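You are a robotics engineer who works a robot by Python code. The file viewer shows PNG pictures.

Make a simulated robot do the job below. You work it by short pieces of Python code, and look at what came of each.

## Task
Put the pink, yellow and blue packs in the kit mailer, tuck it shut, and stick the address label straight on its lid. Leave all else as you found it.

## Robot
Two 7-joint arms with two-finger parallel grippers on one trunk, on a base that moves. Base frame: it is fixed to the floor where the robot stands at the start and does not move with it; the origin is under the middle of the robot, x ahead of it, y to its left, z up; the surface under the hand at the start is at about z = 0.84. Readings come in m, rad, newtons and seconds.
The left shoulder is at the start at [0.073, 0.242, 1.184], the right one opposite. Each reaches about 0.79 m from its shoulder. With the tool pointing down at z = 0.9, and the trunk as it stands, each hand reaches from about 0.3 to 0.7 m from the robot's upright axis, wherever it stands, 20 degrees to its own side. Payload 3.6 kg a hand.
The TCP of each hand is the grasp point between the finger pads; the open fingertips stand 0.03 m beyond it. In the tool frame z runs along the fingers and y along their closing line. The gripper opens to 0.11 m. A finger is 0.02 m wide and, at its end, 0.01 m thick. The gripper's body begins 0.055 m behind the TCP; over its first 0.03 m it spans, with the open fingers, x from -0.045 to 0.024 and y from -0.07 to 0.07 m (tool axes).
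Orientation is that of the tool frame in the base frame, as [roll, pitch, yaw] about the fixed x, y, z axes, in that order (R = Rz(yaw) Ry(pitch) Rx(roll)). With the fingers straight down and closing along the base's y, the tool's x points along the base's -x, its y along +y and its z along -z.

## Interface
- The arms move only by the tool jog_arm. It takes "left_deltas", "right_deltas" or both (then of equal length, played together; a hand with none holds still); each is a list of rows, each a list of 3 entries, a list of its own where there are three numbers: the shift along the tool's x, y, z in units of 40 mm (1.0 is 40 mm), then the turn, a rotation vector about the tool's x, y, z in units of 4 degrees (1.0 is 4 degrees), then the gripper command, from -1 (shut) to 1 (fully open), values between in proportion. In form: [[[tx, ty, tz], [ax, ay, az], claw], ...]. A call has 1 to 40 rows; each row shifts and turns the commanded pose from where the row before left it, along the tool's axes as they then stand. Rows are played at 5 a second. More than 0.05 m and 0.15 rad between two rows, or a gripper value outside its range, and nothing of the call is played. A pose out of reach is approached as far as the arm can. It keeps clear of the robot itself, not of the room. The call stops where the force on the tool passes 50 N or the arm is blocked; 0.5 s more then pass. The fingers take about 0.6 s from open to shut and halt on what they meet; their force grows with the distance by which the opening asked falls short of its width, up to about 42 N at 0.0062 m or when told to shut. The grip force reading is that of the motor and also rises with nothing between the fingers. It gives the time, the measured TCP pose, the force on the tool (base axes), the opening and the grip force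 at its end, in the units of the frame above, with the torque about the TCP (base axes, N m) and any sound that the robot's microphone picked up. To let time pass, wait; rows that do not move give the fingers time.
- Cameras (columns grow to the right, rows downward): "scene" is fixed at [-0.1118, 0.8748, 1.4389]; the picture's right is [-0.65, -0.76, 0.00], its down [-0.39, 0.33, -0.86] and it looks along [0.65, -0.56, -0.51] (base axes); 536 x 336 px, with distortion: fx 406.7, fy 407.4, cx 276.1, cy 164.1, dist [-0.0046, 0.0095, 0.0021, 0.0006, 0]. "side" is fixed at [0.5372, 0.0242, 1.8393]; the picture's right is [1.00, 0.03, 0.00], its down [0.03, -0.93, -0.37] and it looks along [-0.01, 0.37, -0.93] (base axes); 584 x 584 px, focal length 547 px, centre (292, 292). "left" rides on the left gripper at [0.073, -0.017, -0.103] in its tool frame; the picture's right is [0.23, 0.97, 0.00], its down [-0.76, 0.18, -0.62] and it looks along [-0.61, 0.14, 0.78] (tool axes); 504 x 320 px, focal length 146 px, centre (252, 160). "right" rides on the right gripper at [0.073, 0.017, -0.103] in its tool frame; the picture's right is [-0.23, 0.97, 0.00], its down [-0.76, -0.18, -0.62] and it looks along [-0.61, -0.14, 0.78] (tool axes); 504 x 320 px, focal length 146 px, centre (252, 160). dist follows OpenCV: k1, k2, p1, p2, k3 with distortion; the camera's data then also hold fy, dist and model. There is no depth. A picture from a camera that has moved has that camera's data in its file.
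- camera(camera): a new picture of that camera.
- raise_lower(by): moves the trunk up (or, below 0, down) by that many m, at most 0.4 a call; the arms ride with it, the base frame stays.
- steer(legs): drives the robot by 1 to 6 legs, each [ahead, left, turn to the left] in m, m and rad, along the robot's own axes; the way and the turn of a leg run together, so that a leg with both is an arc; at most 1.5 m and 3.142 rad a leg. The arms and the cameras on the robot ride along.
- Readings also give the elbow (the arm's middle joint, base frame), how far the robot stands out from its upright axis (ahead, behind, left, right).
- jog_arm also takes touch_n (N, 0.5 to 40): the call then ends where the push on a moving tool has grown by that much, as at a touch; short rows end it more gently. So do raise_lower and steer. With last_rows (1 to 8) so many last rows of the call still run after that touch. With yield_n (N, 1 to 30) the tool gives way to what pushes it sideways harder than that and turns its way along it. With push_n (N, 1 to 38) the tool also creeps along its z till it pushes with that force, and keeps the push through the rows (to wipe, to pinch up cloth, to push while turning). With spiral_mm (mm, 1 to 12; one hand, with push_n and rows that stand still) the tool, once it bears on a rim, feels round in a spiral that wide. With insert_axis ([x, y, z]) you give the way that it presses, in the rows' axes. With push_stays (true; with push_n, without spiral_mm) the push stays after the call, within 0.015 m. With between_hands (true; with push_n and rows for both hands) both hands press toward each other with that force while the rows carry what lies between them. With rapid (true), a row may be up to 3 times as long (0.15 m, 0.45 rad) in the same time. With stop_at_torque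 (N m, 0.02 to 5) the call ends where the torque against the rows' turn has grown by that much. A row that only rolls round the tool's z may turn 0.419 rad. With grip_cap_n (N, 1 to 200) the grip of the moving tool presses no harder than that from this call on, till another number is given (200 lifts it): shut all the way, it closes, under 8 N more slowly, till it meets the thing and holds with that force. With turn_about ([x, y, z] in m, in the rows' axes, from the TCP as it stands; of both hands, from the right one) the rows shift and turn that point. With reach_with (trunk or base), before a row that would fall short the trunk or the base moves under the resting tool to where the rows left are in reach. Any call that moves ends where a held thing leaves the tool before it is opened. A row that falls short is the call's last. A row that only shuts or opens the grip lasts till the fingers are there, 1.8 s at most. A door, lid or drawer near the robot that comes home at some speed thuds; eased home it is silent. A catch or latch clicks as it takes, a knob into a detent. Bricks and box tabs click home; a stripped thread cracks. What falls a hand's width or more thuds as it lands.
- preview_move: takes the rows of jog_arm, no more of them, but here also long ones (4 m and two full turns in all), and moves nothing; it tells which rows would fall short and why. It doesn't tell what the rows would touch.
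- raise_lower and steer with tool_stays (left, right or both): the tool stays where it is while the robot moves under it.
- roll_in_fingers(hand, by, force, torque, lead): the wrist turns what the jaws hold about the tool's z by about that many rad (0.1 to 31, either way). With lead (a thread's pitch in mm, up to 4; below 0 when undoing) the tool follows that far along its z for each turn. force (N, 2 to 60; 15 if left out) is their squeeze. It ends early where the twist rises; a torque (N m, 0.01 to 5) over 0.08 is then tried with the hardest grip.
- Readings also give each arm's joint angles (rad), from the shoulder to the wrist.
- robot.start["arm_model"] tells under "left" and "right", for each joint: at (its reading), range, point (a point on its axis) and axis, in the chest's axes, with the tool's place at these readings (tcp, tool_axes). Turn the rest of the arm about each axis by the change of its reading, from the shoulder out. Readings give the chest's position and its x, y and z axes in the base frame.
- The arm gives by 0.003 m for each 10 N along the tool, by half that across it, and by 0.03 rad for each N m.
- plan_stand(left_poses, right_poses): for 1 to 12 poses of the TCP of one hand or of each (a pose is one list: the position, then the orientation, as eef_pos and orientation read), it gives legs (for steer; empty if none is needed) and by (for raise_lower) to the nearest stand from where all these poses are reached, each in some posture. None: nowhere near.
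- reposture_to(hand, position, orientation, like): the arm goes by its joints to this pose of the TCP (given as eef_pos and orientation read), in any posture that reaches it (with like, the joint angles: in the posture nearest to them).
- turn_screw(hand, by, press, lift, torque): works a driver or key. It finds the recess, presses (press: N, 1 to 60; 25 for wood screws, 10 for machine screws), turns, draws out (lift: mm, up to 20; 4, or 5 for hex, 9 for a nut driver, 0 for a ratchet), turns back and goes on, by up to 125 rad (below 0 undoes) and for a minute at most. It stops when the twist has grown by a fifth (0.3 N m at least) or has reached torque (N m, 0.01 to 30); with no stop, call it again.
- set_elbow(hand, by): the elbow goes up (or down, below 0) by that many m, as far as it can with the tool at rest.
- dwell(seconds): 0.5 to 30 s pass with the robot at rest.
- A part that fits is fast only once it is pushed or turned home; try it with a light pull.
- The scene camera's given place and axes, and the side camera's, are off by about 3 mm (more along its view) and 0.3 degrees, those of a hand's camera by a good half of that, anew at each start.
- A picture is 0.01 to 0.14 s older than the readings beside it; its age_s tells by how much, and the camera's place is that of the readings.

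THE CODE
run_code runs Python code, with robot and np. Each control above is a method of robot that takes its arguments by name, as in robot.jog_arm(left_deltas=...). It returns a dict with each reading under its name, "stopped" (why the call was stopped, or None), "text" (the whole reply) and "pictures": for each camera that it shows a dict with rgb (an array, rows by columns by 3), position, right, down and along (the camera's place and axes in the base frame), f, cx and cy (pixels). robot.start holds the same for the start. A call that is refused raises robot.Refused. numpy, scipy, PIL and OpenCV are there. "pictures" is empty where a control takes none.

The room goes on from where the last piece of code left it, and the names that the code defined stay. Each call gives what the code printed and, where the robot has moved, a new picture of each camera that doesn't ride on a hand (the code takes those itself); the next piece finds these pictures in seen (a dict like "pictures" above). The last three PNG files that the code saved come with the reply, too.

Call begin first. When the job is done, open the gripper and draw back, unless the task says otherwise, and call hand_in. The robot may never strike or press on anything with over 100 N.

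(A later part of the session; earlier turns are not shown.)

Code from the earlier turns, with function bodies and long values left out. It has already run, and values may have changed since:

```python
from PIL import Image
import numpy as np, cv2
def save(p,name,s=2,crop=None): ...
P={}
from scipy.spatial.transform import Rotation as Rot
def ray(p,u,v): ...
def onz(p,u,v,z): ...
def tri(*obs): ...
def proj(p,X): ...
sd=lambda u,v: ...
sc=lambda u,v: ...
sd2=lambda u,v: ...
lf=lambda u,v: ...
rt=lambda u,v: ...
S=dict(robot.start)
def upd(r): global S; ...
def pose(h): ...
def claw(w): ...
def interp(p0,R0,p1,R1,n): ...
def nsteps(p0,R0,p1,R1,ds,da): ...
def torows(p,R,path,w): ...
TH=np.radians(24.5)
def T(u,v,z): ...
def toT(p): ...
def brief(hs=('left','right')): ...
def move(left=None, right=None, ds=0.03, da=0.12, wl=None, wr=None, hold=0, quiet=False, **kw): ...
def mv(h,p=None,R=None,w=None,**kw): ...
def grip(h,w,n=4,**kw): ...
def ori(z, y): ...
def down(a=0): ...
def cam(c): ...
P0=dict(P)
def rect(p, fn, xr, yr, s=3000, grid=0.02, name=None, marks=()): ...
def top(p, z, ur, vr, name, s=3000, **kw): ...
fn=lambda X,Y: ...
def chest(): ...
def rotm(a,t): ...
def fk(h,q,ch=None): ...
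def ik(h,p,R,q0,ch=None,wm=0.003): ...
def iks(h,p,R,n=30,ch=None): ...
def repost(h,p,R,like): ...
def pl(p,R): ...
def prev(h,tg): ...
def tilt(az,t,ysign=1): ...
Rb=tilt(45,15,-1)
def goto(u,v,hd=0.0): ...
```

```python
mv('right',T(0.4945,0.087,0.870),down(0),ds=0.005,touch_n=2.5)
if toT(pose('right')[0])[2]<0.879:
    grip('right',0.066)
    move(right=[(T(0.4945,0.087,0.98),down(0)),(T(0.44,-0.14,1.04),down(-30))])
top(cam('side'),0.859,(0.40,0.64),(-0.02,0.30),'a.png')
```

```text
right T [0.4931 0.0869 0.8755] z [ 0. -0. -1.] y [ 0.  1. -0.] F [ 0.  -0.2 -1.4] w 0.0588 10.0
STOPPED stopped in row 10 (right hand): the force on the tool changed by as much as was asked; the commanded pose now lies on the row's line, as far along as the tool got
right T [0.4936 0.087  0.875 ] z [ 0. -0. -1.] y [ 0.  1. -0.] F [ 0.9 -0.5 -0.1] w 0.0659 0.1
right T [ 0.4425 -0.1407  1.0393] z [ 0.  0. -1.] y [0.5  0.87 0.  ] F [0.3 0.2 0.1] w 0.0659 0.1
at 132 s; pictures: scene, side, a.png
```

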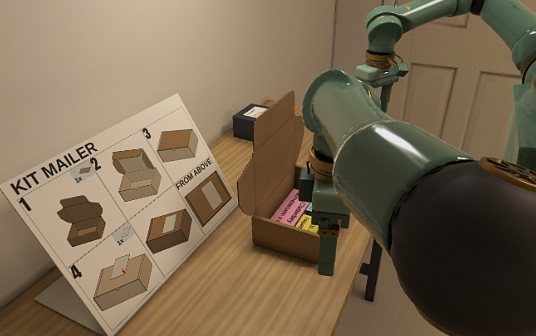

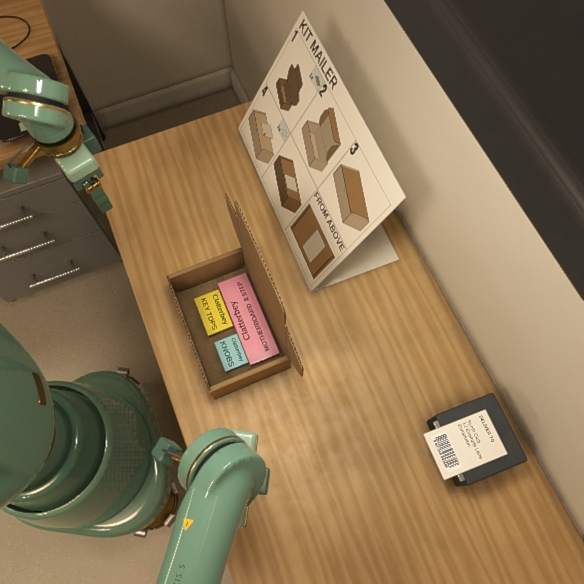

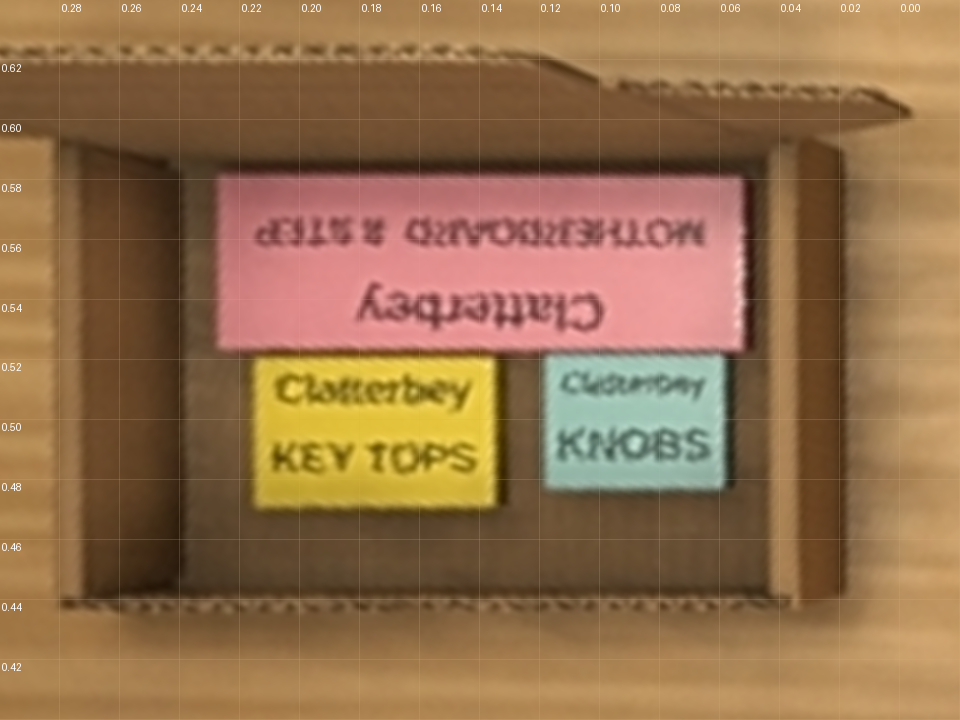

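```python
UH=0.588;ZH=0.911;VC=0.1375
def wingpose(h,phi,beta=35,r=0.058,z=1.008,flip=False,vc=None):
    s=1 if h=='left' else -1
    ph=np.radians(phi);b=np.radians(beta)
    d=np.array([-np.sin(ph),s*np.cos(ph),0])
    c=np.array([UH,VC+s*0.1055 if vc is None else vc,z])
    zt=-d*np.cos(b)-np.array([0,0,1])*np.sin(b)
    xt=-d*np.sin(b)+np.array([0,0,1])*np.cos(b)
    if flip: xt=-xt
    return T(*(c+d*r)),ori(zt,np.cross(zt,xt))
def track(h,poses,q0):
    q=np.array(q0)
    for p,R in poses:
        q,e,m=ik(h,p,R,q); print(q.round(2),'e %.4f m %.2f'%(e,m),toT(fk(h,q)[2][3]).round(2))
    return q
for h in ('right','left'):
    print(h,S[h+'_joint angles'])
    o=iks(h,*wingpose(h,0),n=12)
    print('end'); o=iks(h,*wingpose(h,130),n=20)
    print('track'); track(h,[wingpose(h,a) for a in range(0,140,15)],S[h+'_joint angles'])
```

```text
right [2.335, 1.004, -2.192, 2.065, -1.801, 1.616, -2.176]
[ 1.37  0.76 -1.23  1.32 -1.35  1.4  -1.63] margin 1.16 elbow [ 0.32 -0.3   1.12]
[ 2.03 -0.28  2.41  1.32 -0.75 -2.11  1.4 ] margin 0.12 elbow [ 0.39 -0.03  1.26]
[ 2.05  0.6  -2.46  1.32 -2.72 -1.1   1.58] margin 0.10 elbow [ 0.35 -0.26  1.26]
[ 1.91 -0.38  2.16  1.31  0.97  2.37  2.96] margin 0.02 elbow [ 0.39 -0.01  1.23]
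end
[ 2.11 -0.08 -2.24  1.71 -2.51  1.91  1.85] margin 0.33 elbow [ 0.38 -0.06  1.29]
[ 0.7  -0.26 -0.68  1.71  0.14 -2.53 -1.2 ] margin 0.14 elbow [ 0.26 -0.    0.95]
[ 0.69 -0.27 -0.68  1.71  1.28  2.52 -0.06] margin 0.14 elbow [ 0.26 -0.    0.95]
[ 1.62  0.14 -1.7   1.71  2.58  2.82  0.88] margin 0.05 elbow [ 0.4  -0.12  1.16]
track
[ 1.37  0.76 -1.23  1.32 -1.35  1.4  -1.63] e 0.0000 m 1.16 [ 0.32 -0.3   1.12]
[ 1.29  0.9  -1.2   1.62 -1.42  1.04 -1.16] e 0.0000 m 0.89 [ 0.29 -0.33  1.11]
[ 1.32  1.   -1.3   1.88 -1.7   0.74 -0.53] e 0.0000 m 0.64 [ 0.27 -0.35  1.12]
[ 1.24  1.   -1.25  2.07 -2.34  0.81  0.16] e 0.0001 m 0.44 [ 0.26 -0.35  1.11]
[ 1.23  0.93 -1.27  2.21 -2.86  1.12  0.59] e 0.0001 m 0.01 [ 0.28 -0.34  1.1 ]
[ 2.19  0.58 -2.31  2.21 -2.86  1.09  1.57] e 0.0208 m 0.00 [ 0.34 -0.25  1.3 ]
[ 2.39  0.09 -2.57  2.2  -2.86  1.23  2.19] e 0.0014 m 0.00 [ 0.35 -0.12  1.36]
[ 2.18  0.15 -2.3   2.07 -2.78  1.66  1.88] e 0.0001 m 0.08 [ 0.38 -0.13  1.31]
[ 2.15  0.   -2.26  1.88 -2.6   1.8   1.89] e 0.0001 m 0.27 [ 0.38 -0.08  1.3 ]
[ 2.09 -0.11 -2.23  1.62 -2.48  1.96  1.83] e 0.0001 m 0.29 [ 0.38 -0.05  1.29]
left [2.433, 1.075, -2.162, 2.313, -1.805, 1.684, -2.276]
[ 1.37  0.76 -1.23  1.33 -1.35  1.39 -1.62] margin 1.16 elbow [0.32 0.58 1.11]
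[ 2.03 -0.29  2.42  1.33 -0.76 -2.1   1.4 ] margin 0.12 elbow [0.39 0.31 1.26]
[ 2.06  0.6  -2.47  1.33 -2.72 -1.08  1.57] margin 0.10 elbow [0.35 0.54 1.26]
[ 1.92 -0.38  2.18  1.33  0.98  2.36  2.97] margin 0.02 elbow [0.39 0.29 1.23]
end
[ 2.11 -0.08 -2.23  1.7  -2.51  1.92  1.85] margin 0.32 elbow [0.38 0.33 1.29]
[ 0.7  -0.27 -0.68  1.7   0.14 -2.53 -1.19] margin 0.13 elbow [0.26 0.28 0.95]
[ 0.7  -0.27 -0.68  1.7   1.27  2.53 -0.06] margin 0.13 elbow [0.26 0.28 0.95]
[ 1.62  0.13 -1.7   1.7   2.58  2.82  0.89] margin 0.04 elbow [0.4  0.39 1.16]
track
[ 1.37  0.76 -1.23  1.33 -1.35  1.39 -1.62] e 0.0000 m 1.16 [0.32 0.58 1.11]
[ 1.3   0.9  -1.2   1.63 -1.43  1.03 -1.14] e 0.0000 m 0.88 [0.29 0.61 1.11]
[ 1.33  1.   -1.31  1.88 -1.72  0.74 -0.51] e 0.0000 m 0.63 [0.27 0.63 1.12]
[ 1.24  1.   -1.24  2.08 -2.36  0.82  0.18] e 0.0001 m 0.43 [0.27 0.63 1.11]
[ 1.32  0.93 -1.38  2.21 -2.86  1.1   0.67] e 0.0007 m 0.00 [0.29 0.61 1.11]
[ 2.21  0.55 -2.33  2.21 -2.86  1.09  1.6 ] e 0.0208 m 0.00 [0.34 0.52 1.3 ]
[ 2.38  0.09 -2.56  2.2  -2.86  1.24  2.19] e 0.0006 m 0.00 [0.35 0.39 1.36]
[ 2.18  0.14 -2.29  2.07 -2.78  1.67  1.89] e 0.0001 m 0.09 [0.38 0.4  1.31]
[ 2.15 -0.01 -2.26  1.87 -2.59  1.81  1.89] e 0.0001 m 0.27 [0.38 0.36 1.3 ]
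[ 2.09 -0.12 -2.23  1.61 -2.48  1.97  1.83] e 0.0001 m 0.28 [0.38 0.32 1.29]
at 132 s; pictures: none, as the robot has not moved
```

```python
def bt(a): return float(np.interp(a,[0,45,90,135],[50,58,58,42]))
q=track('right',[wingpose('right',a,bt(a),r=0.056,z=1.015) for a in range(0,140,15)],S['right_joint angles'])
```

```text
[ 1.55  0.73 -1.39  1.37 -1.53  1.45 -1.46] e 0.0000 m 1.13 [ 0.34 -0.29  1.15]
[ 1.55  0.83 -1.41  1.62 -1.67  1.25 -0.97] e 0.0000 m 0.89 [ 0.32 -0.31  1.16]
[ 1.61  0.87 -1.48  1.81 -1.87  1.16 -0.46] e 0.0000 m 0.71 [ 0.31 -0.32  1.17]
[ 1.7   0.85 -1.59  1.93 -2.1   1.19  0.02] e 0.0000 m 0.58 [ 0.32 -0.32  1.19]
[ 1.79  0.8  -1.71  2.02 -2.3   1.25  0.47] e 0.0000 m 0.49 [ 0.33 -0.31  1.2 ]
[ 1.91  0.68 -1.84  2.06 -2.43  1.35  0.87] e 0.0000 m 0.44 [ 0.34 -0.28  1.23]
[ 2.01  0.53 -1.96  2.02 -2.44  1.45  1.2 ] e 0.0000 m 0.42 [ 0.36 -0.24  1.26]
[ 2.1   0.33 -2.07  1.98 -2.48  1.56  1.54] e 0.0000 m 0.39 [ 0.37 -0.18  1.29]
[ 2.13  0.14 -2.13  1.84 -2.44  1.71  1.74] e 0.0000 m 0.42 [ 0.38 -0.12  1.3 ]
[ 2.1  -0.03 -2.17  1.63 -2.4   1.9   1.79] e 0.0000 m 0.37 [ 0.38 -0.07  1.29]
at 132 s; pictures: none, as the robot has not moved
```

```python
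def wp(h,a,**kw): return wingpose(h,a,bt(a),**{**dict(r=0.056,z=1.015),**kw})
def back(t,d): return (t[0]-t[1][:,2]*d,t[1])
move(left=(T(0.40,0.42,1.22),down(30)),right=back(wp('right',0),0.09),wr=0.03)
move(right=back(wp('right',0),0.05),hold=1)
save(cam('right'),'a.png',2)
move(right=wp('right',0),ds=0.006,touch_n=3)
save(cam('right'),'b.png',2)
```

```text
left T [0.4022 0.4191 1.2215] z [-0.  0. -1.] y [-0.5   0.87  0.  ] F [-0.5 -0.3  0.8] w 0.0879 0.1
right T [ 0.5883 -0.081   1.085 ] z [-0.01  0.64 -0.77] y [ 1.    0.01 -0.01] F [ 0.1 -0.4 -0.3] w 0.0296 0.1
right T [ 0.5883 -0.0558  1.0528] z [ 0.    0.64 -0.77] y [ 1. -0. -0.] F [-0.   0.1  0.2] w 0.0296 0.1
right T [ 0.589  -0.0236  1.0145] z [ 0.    0.64 -0.77] y [ 1. -0.  0.] F [ 0.6 -0.1  0.8] w 0.0296 0.1
at 138 s; pictures: scene, side, a.png, b.png
```

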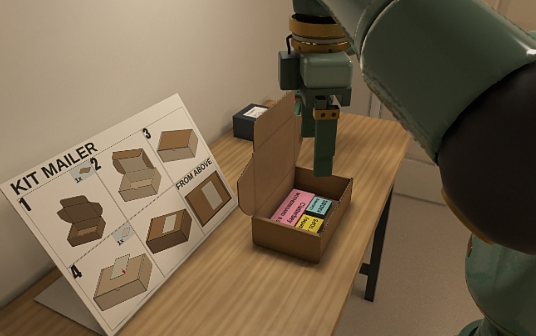

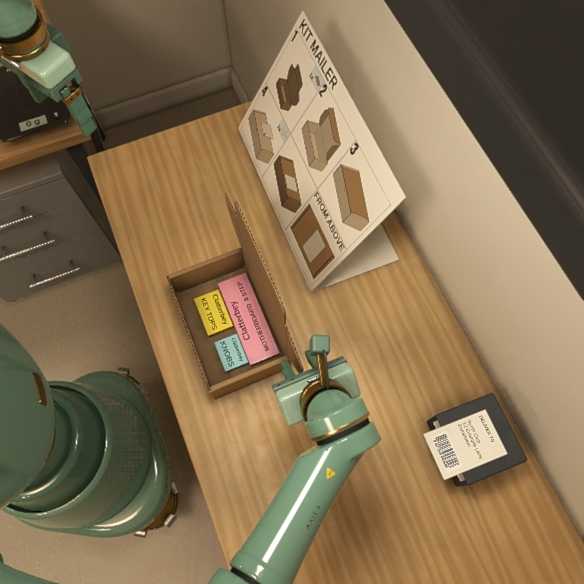

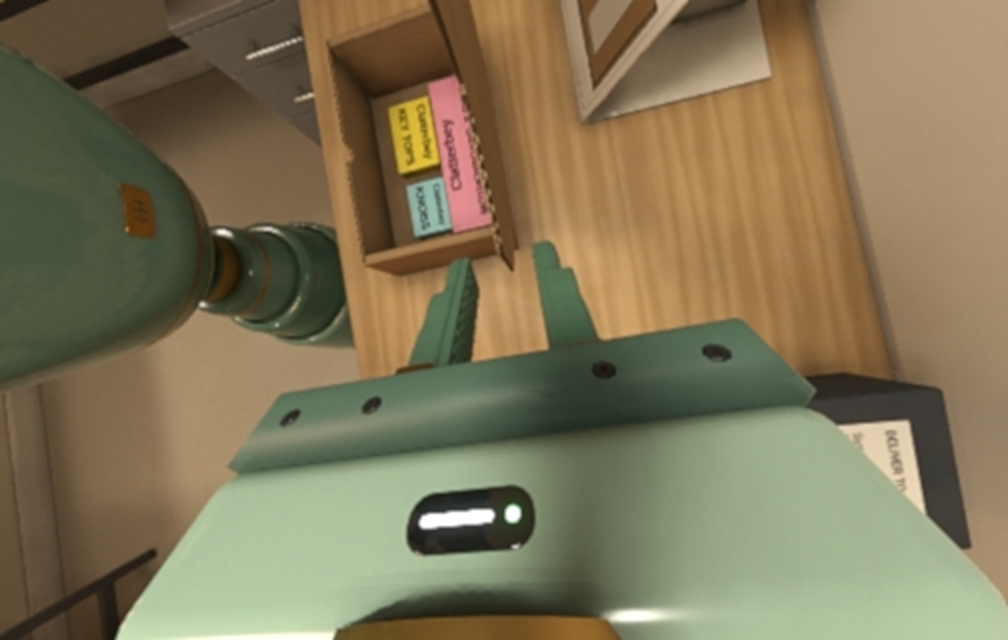

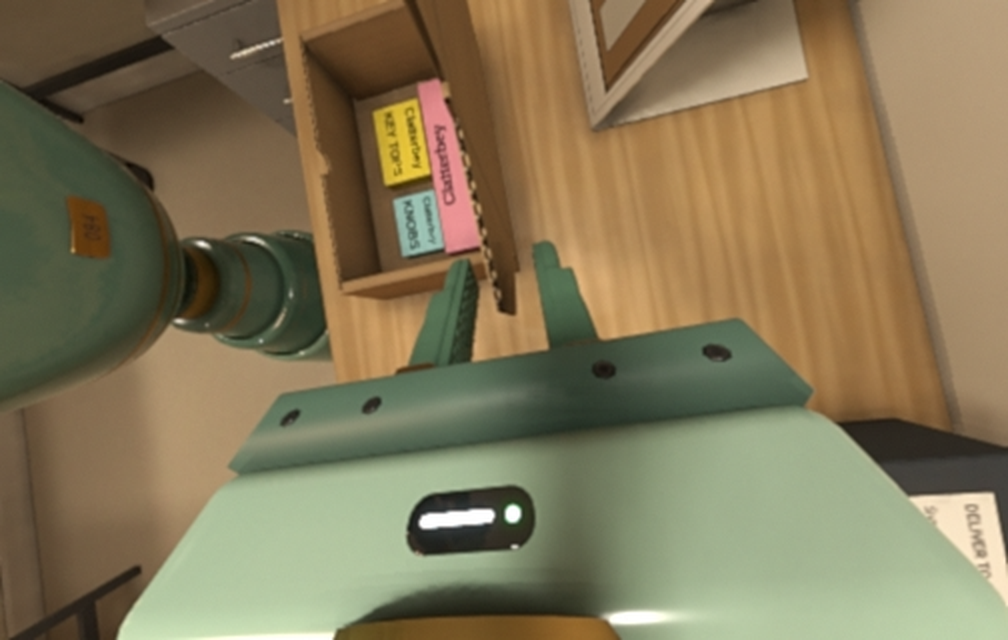

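```python
grip('right',0.007)
move(right=[wp('right',a) for a in range(3,61,3)],touch_n=6)
print(S['right_torque'])
save(cam('right'),'a.png',2)
save(cam('scene'),'b.png',4,(200,70,420,320))
```

```text
right T [ 0.5897 -0.0251  1.0151] z [ 0.    0.64 -0.77] y [ 1. -0.  0.] F [-0.2  0.4  0.4] w 0.0088 0.1
right T [0.5395 0.0059 1.0165] z [ 0.46  0.27 -0.85] y [ 0.5  -0.86 -0.  ] F [-1.3 -0.2  1.3] w 0.0072 3.3
[0.02, 0.03, 0.15]
at 145 s; pictures: scene, side, a.png, b.png
```

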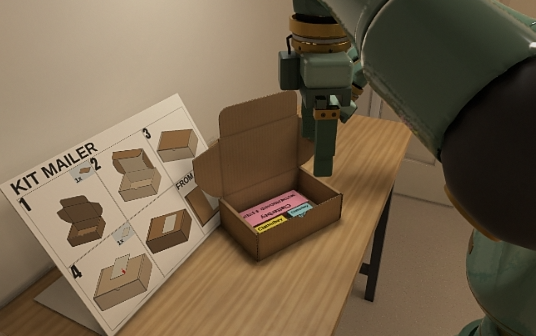

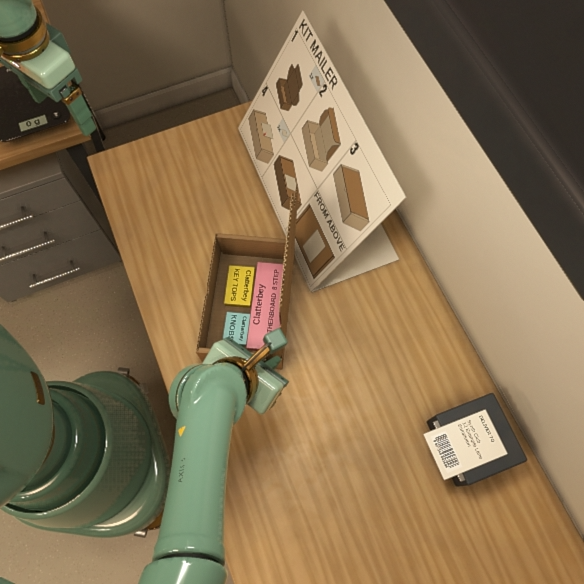

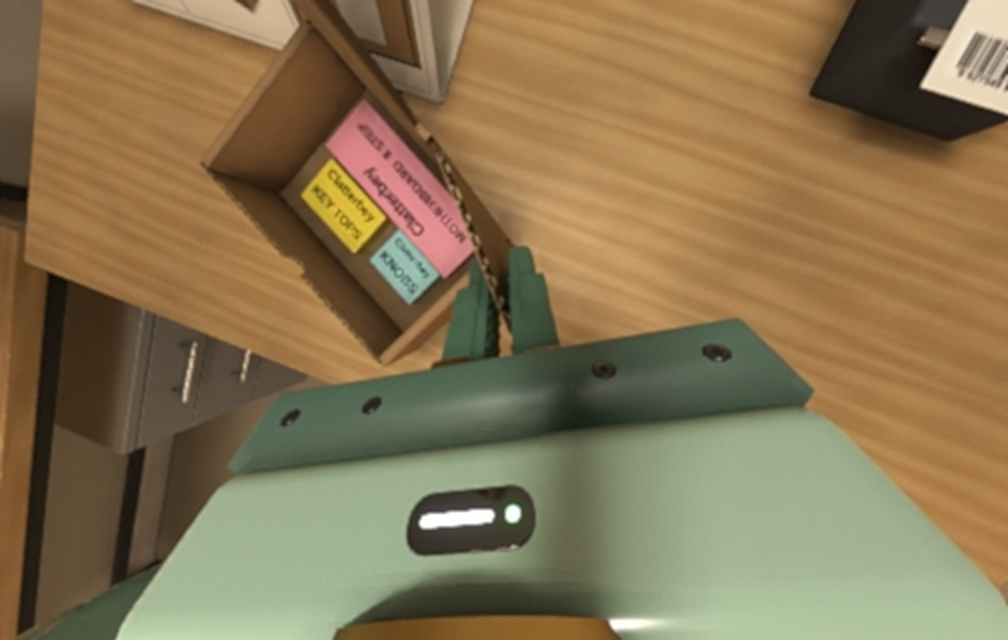

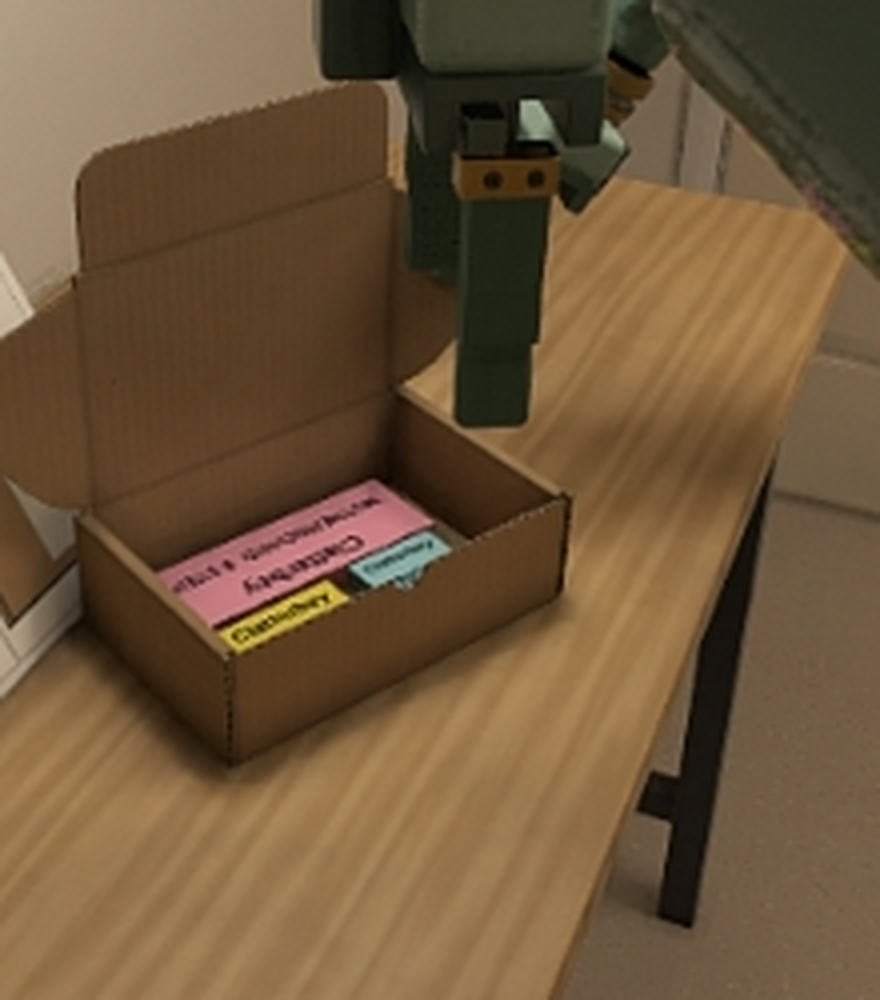

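```python
top(cam('side'),0.911,(0.38,0.76),(-0.06,0.36),'a.png',s=2500)
a=P['side']['rgb'].astype(int);b=P0['side']['rgb'].astype(int)
Image.fromarray(np.clip(np.abs(a-b)*3,0,255).astype('u1')).resize((1168,1168)).save('b.png')
```

```text
at 145 s; pictures: a.png, b.png
```

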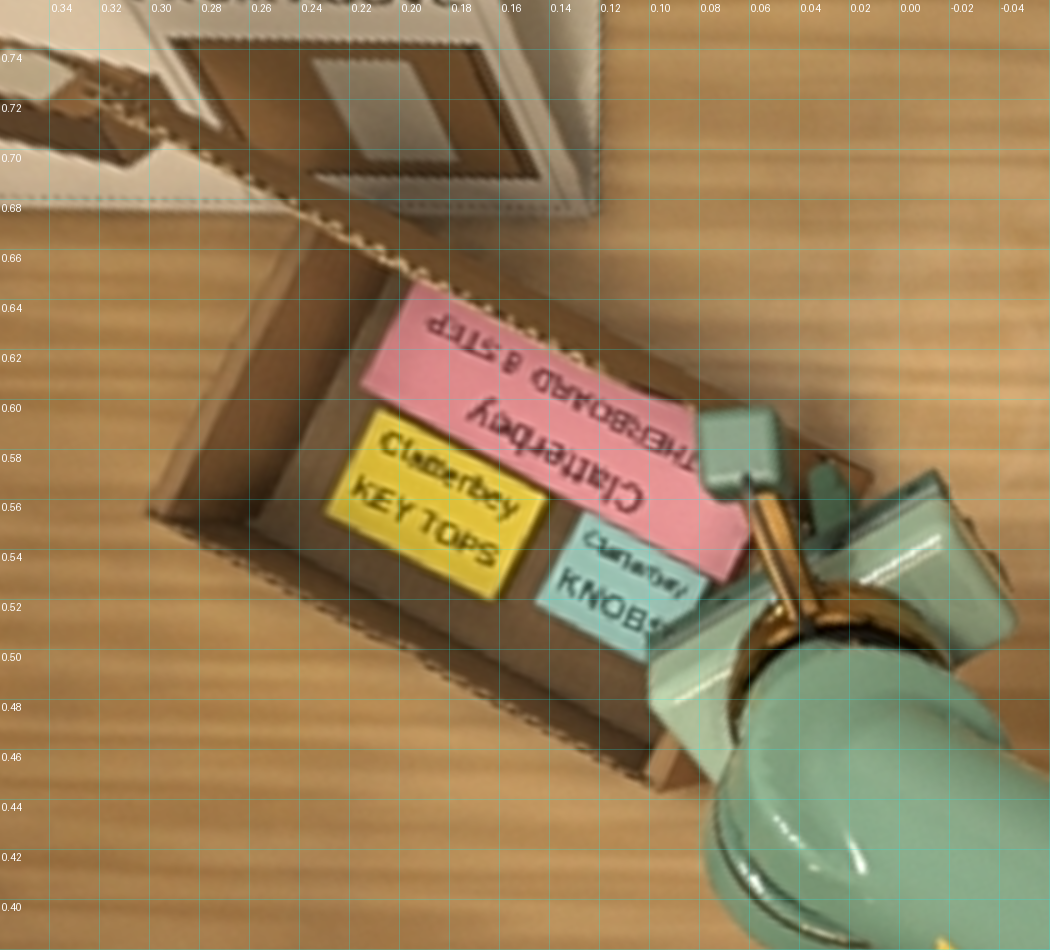

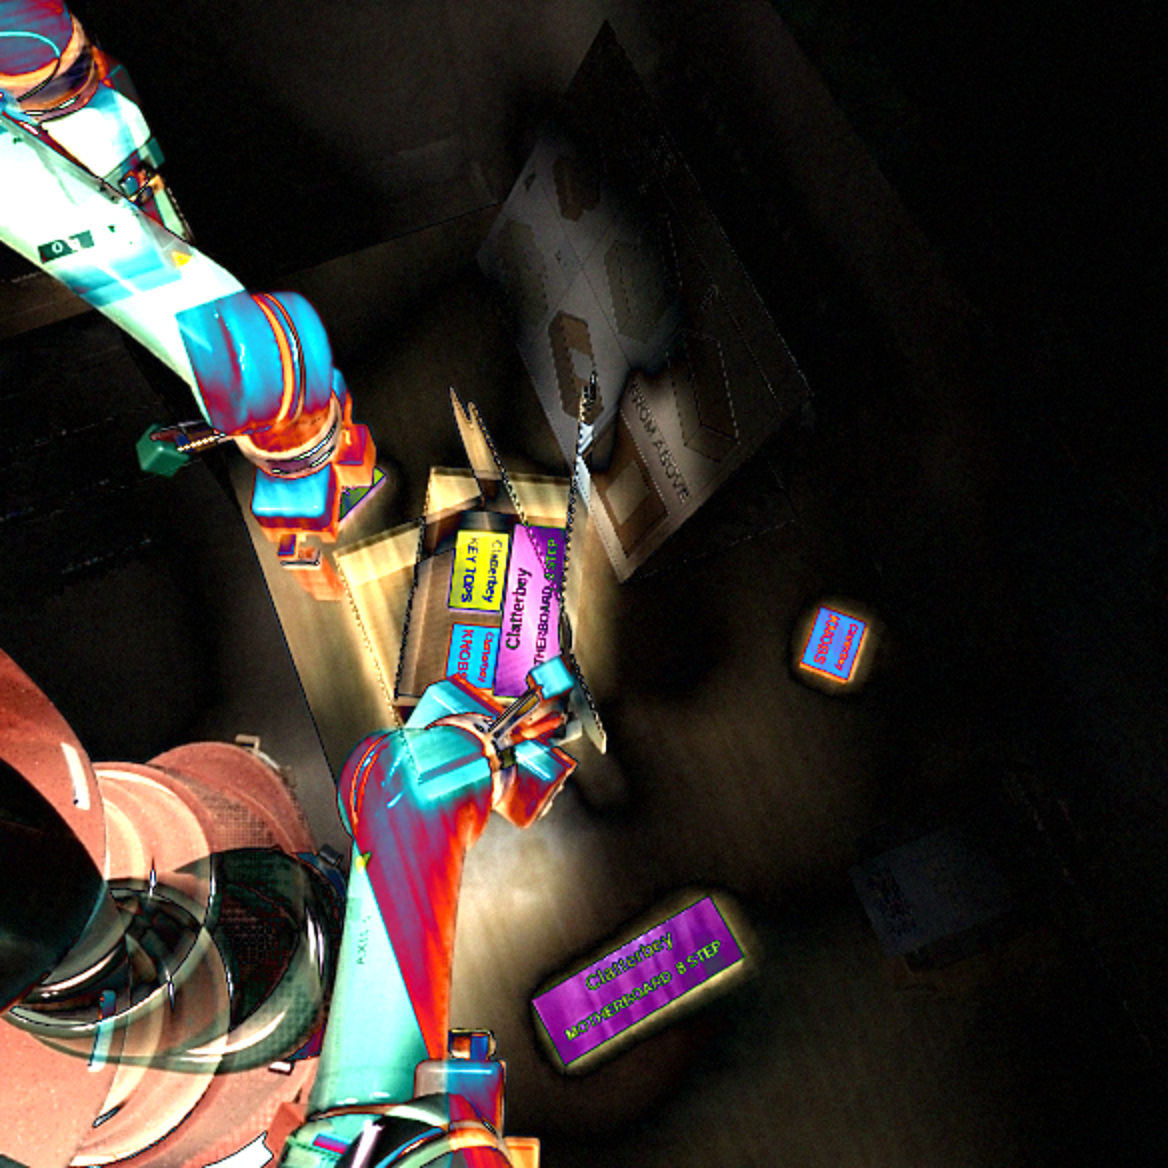

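```python
move(right=[wp('right',a) for a in range(57,9,-3)],touch_n=6)
grip('right',0.04)
move(right=back(pose('right'),0.09))
top(cam('side'),0.911,(0.38,0.76),(-0.06,0.36),'a.png',s=2500)
```

```text
right T [ 0.5432 -0.0048  1.0148] z [ 0.41  0.33 -0.85] y [ 0.63 -0.78 -0.01] F [-0.9 -0.1  1.6] w 0.0068 1.8
STOPPED stopped in row 5 (right hand): the held thing left the tool; the commanded pose is now the measured one
right T [ 0.5435 -0.0052  1.0149] z [ 0.41  0.33 -0.85] y [ 0.63 -0.78 -0.01] F [-0.5  0.8 -0.2] w 0.0404 0.1
right T [ 0.5064 -0.0341  1.0895] z [ 0.41  0.34 -0.85] y [ 0.63 -0.78 -0.01] F [-0.2 -0.   0.8] w 0.0404 0.1
at 149 s; pictures: scene, side, a.png
```

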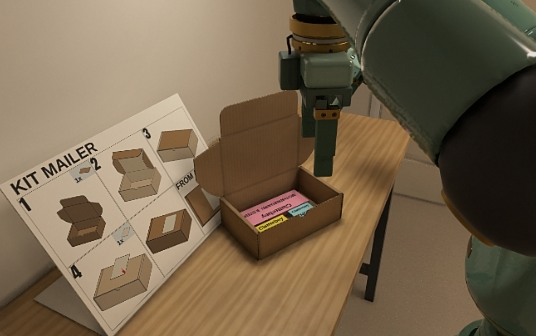

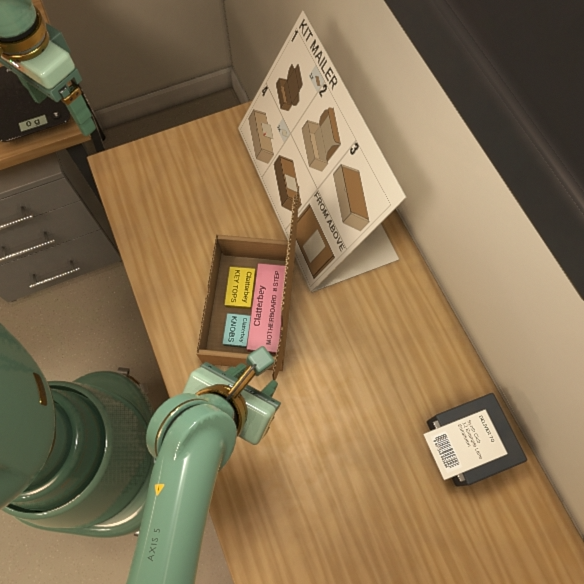

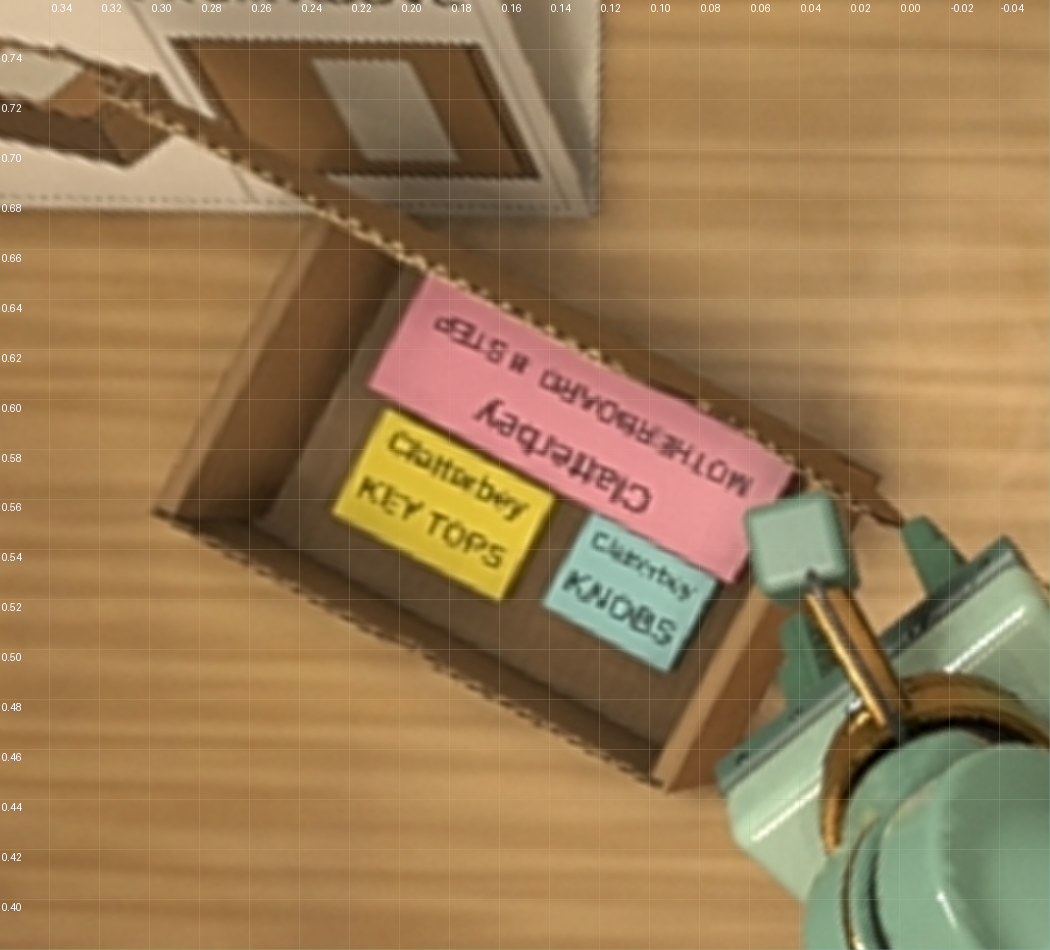

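```python
BX=[0.4995,0.196,-28.6]
def Bp(a,b,z,bx=None):
    u,v,y=bx or BX;y=np.radians(y)
    return T(u+a*np.cos(y)-b*np.sin(y),v+a*np.sin(y)+b*np.cos(y),z)
def BR(R,bx=None): return Rot.from_euler('z',(bx or BX)[2],degrees=True).as_matrix()@R
def holdpose(h,bx=None):
    s=1 if h=='left' else -1
    zt=np.array([0,-s*0.707,-0.707]);xt=np.array([0,-s*0.707,0.707])
    return Bp(0,s*0.078,0.907,bx),BR(ori(zt,np.cross(zt,xt)),bx)
NOM=[0.441,0.1385,0.0]
track('left',[back(holdpose('left'),0.08),holdpose('left'),holdpose('left',NOM)],S['left_joint angles'])
move(right=(T(0.50,-0.16,1.10),wp('right',0)[1]))
move(left=[(T(0.48,0.40,1.08),BR(down(80))),back(holdpose('left'),0.06)],wl=0.035,hold=1)
top(cam('left'),0.911,(0.40,0.70),(0.06,0.36),'a.png',marks=[toT(Bp(0,b,0))[1::-1] for b in (-0.117,0,0.057,0.117)])
```

```text
[ 1.51  0.6  -1.5   1.07 -1.49  1.83 -2.25] e 0.0000 m 0.75 [0.36 0.54 1.13]
[ 1.37  0.56 -1.45  1.18 -1.5   1.63 -2.09] e 0.0000 m 0.91 [0.36 0.53 1.1 ]
[ 1.19  0.84 -1.41  1.97 -1.79  0.94 -0.89] e 0.0000 m 0.54 [0.29 0.6  1.08]
right T [ 0.4998 -0.1614  1.1027] z [ 0.    0.64 -0.76] y [1.   0.   0.01] F [ 0.3  0.3 -0.5] w 0.0404 0.1
left T [0.556  0.3017 0.9487] z [-0.34 -0.62 -0.71] y [-0.88  0.48 -0.  ] F [ 0.5 -1.  -0.4] w 0.0367 0.0
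at 154 s; pictures: scene, side, a.png
```

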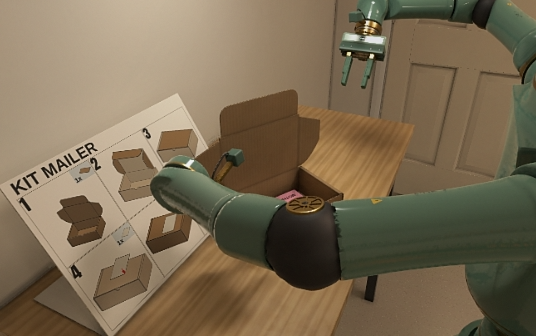

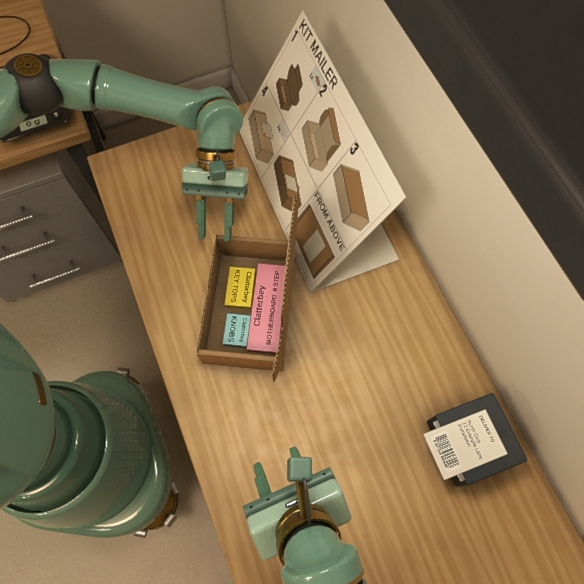

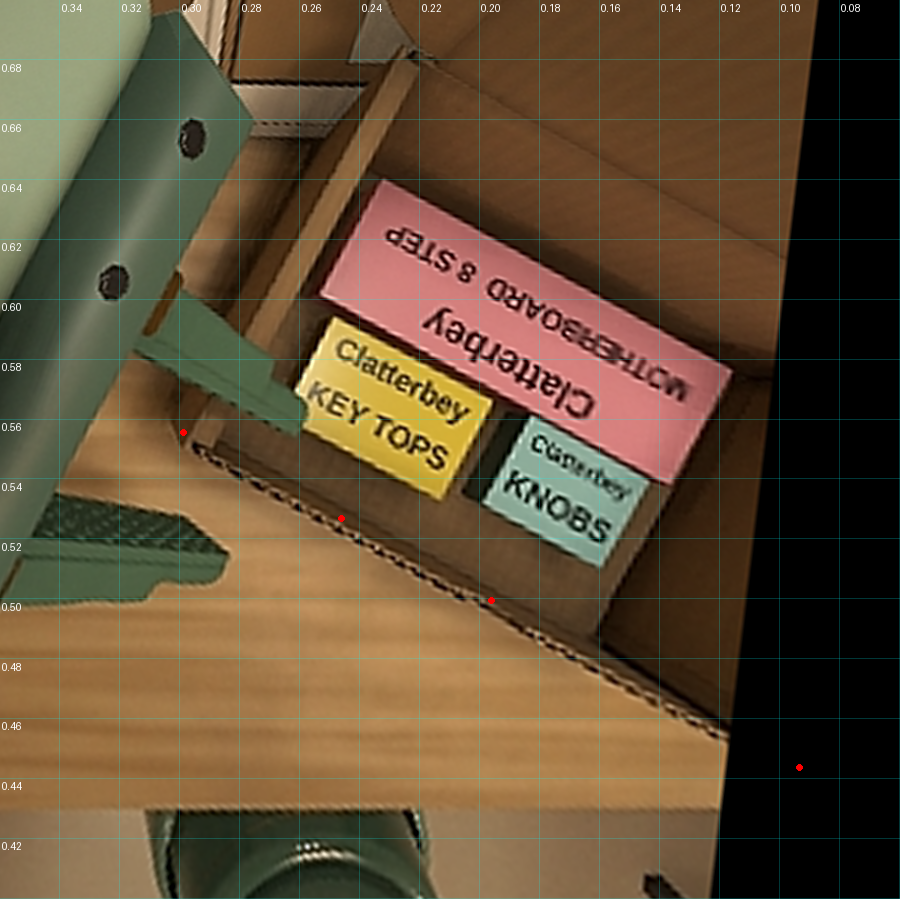

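```python
BX=[0.497,0.194,-28.6]
move(left=holdpose('left'),ds=0.006,touch_n=3)
grip('left',0.0,n=3,grip_cap_n=30)
pL,RL=holdpose('left',NOM)
move(left=(pL+[0,0,0.0005],RL),ds=0.008,da=0.04,touch_n=8)
BX=list(NOM)
top(cam('left'),0.911,(0.40,0.64),(-0.06,0.33),'a.png',marks=[toT(Bp(a,b,0))[1::-1] for a in (0,0.147) for b in (-0.117,0,0.117)])
top(cam('side'),0.911,(0.40,0.64),(-0.06,0.33),'b.png',marks=[toT(Bp(a,b,0))[1::-1] for a in (0,0.147) for b in (-0.117,0,0.117)])
```

```text
left T [0.5358 0.2623 0.9069] z [-0.34 -0.62 -0.71] y [-0.88  0.48  0.  ] F [-0.3 -0.5 -0.1] w 0.0353 0.1
left T [0.5358 0.2609 0.9074] z [-0.34 -0.62 -0.71] y [-0.87  0.48  0.  ] F [-1.   0.5  0.4] w 0.0026 25.5
left T [0.4402 0.2176 0.9066] z [ 0.01 -0.71 -0.71] y [-1.   -0.01 -0.  ] F [ 0.   0.8 -0.8] w 0.0026 25.1
at 164 s; pictures: scene, side, a.png, b.png
```

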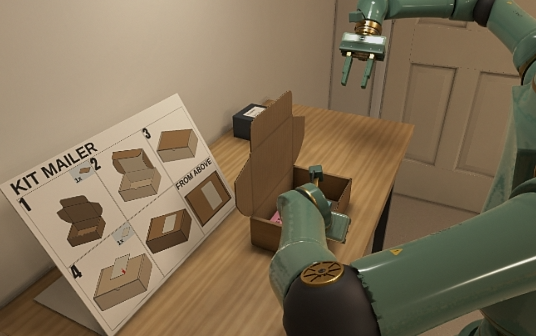

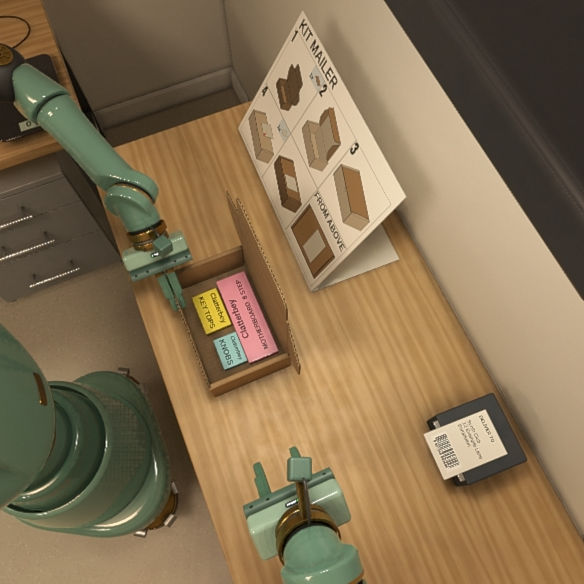

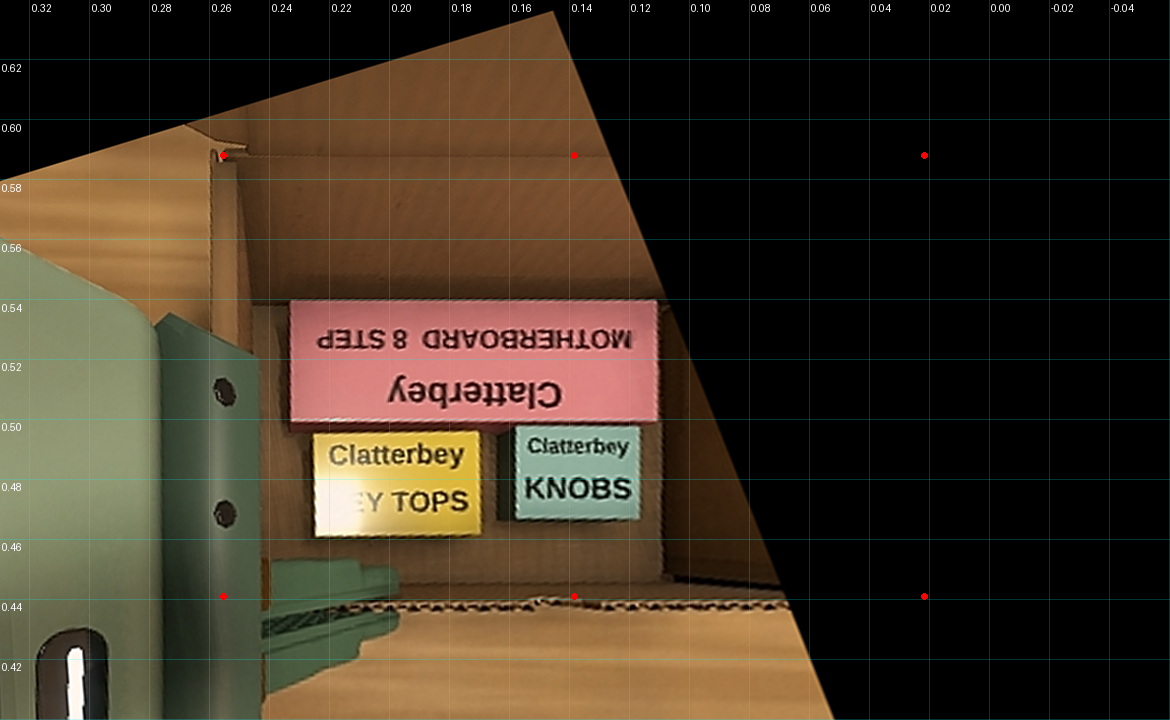

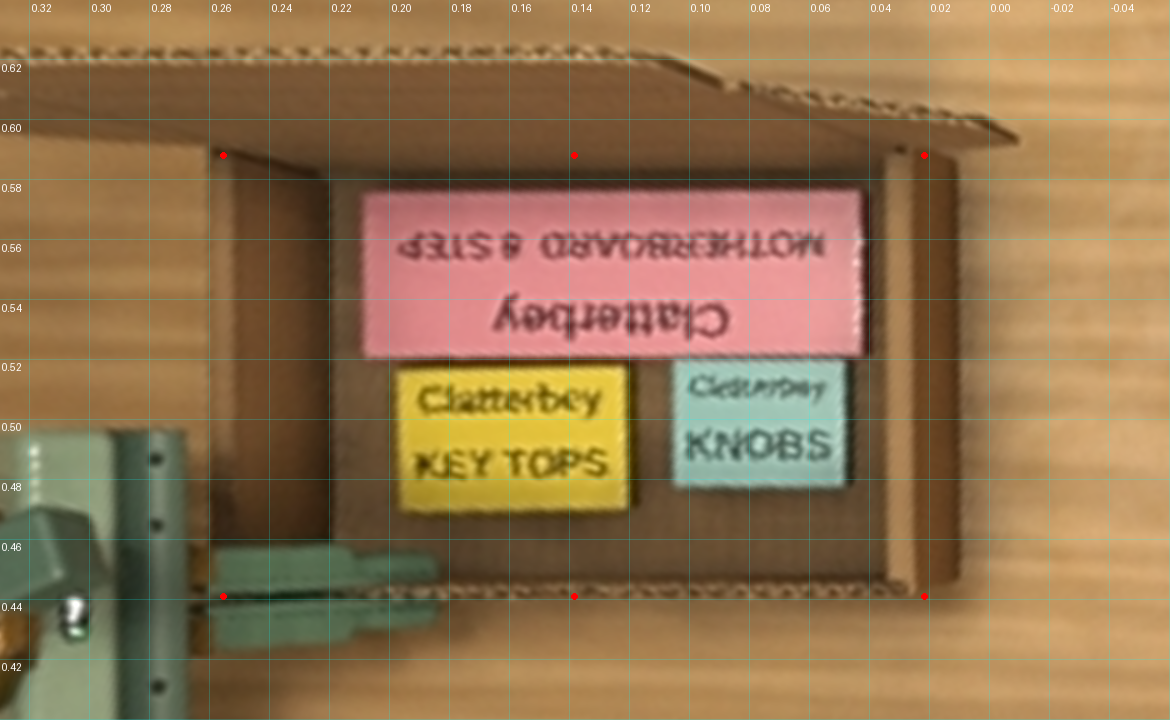

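```python
VC=0.142; BX=[0.441,0.142,0.0]
move(right=[back(wp('right',8),0.09),back(wp('right',8),0.05)],wr=0.03,hold=1)
move(right=wp('right',8),ds=0.006,touch_n=3)
grip('right',0.007)
move(right=[wp('right',a) for a in range(10,91,4)],touch_n=10)
print(S['right_torque']); brief()
save(cam('right'),'a.png',2)
```

```text
right T [ 0.5747 -0.0499  1.055 ] z [ 0.08  0.62 -0.78] y [ 0.99 -0.14 -0.01] F [-0.5  0.  -0.6] w 0.0309 0.1
right T [ 0.58   -0.0193  1.0141] z [ 0.09  0.62 -0.78] y [ 0.99 -0.15  0.  ] F [0.3 0.3 0.9] w 0.0309 0.0
right T [ 0.58   -0.0193  1.0142] z [ 0.09  0.62 -0.78] y [ 0.99 -0.14  0.  ] F [0.8 0.5 0.4] w 0.0065 0.1
right T [0.5318 0.0381 1.0126] z [ 0.54  0.   -0.84] y [ 0.01 -1.    0.  ] F [ 0.9 -1.7 -0.7] w 0.0068 0.3
[0.0, -0.03, 0.0]
left T [0.4404 0.2176 0.9077] z [ 0.   -0.71 -0.71] y [-1. -0. -0.] F [-0.8  2.  -0.3] w 0.0026 25.7
right T [0.5318 0.0381 1.0126] z [ 0.54  0.   -0.84] y [ 0.01 -1.    0.  ] F [ 0.9 -1.7 -0.7] w 0.0068 0.3
at 175 s; pictures: scene, side, a.png
```

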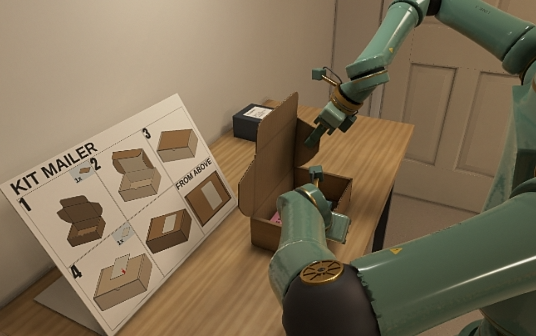

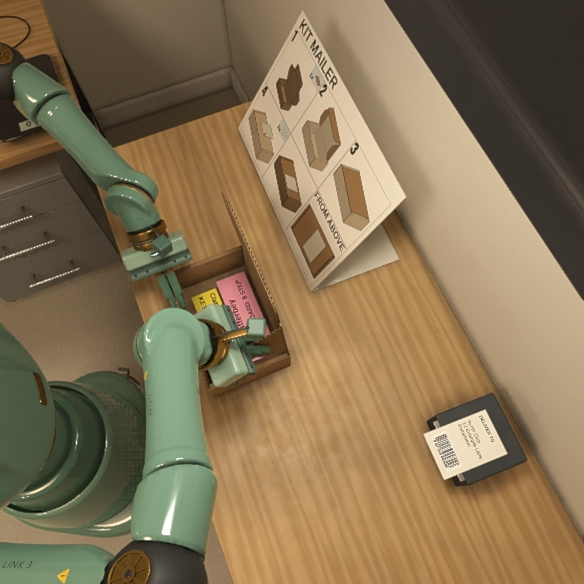

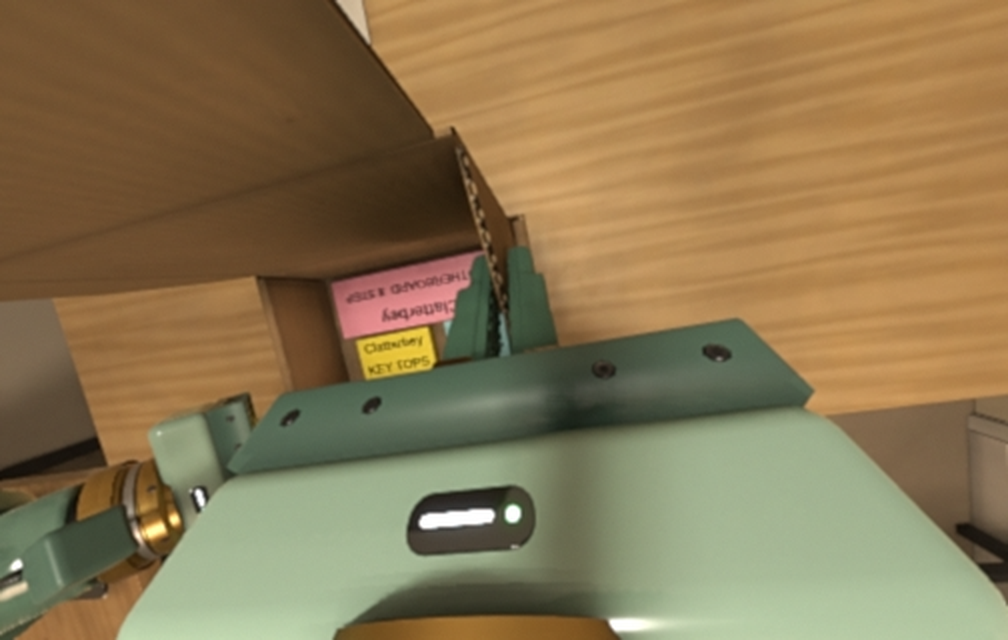

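```python
move(right=[wp('right',a) for a in range(94,139,4)],touch_n=10)
print(S['right_torque']); brief()
save(cam('right'),'a.png',2)
save(cam('scene'),'b.png',4,(200,70,420,320))
```

```text
right T [0.5522 0.0759 1.0168] z [ 0.49 -0.55 -0.67] y [-0.74 -0.67  0.01] F [ 0.4 -1.1  2.2] w 0.0071 1.9
[-0.02, 0.01, 0.05]
left T [0.4407 0.2176 0.9077] z [ 0.01 -0.7  -0.71] y [-1.   -0.01 -0.  ] F [ 0.2  0.9 -0.4] w 0.0026 25.1
right T [0.5522 0.0759 1.0168] z [ 0.49 -0.55 -0.67] y [-0.74 -0.67  0.01] F [ 0.4 -1.1  2.2] w 0.0071 1.9
at 178 s; pictures: scene, side, a.png, b.png
```

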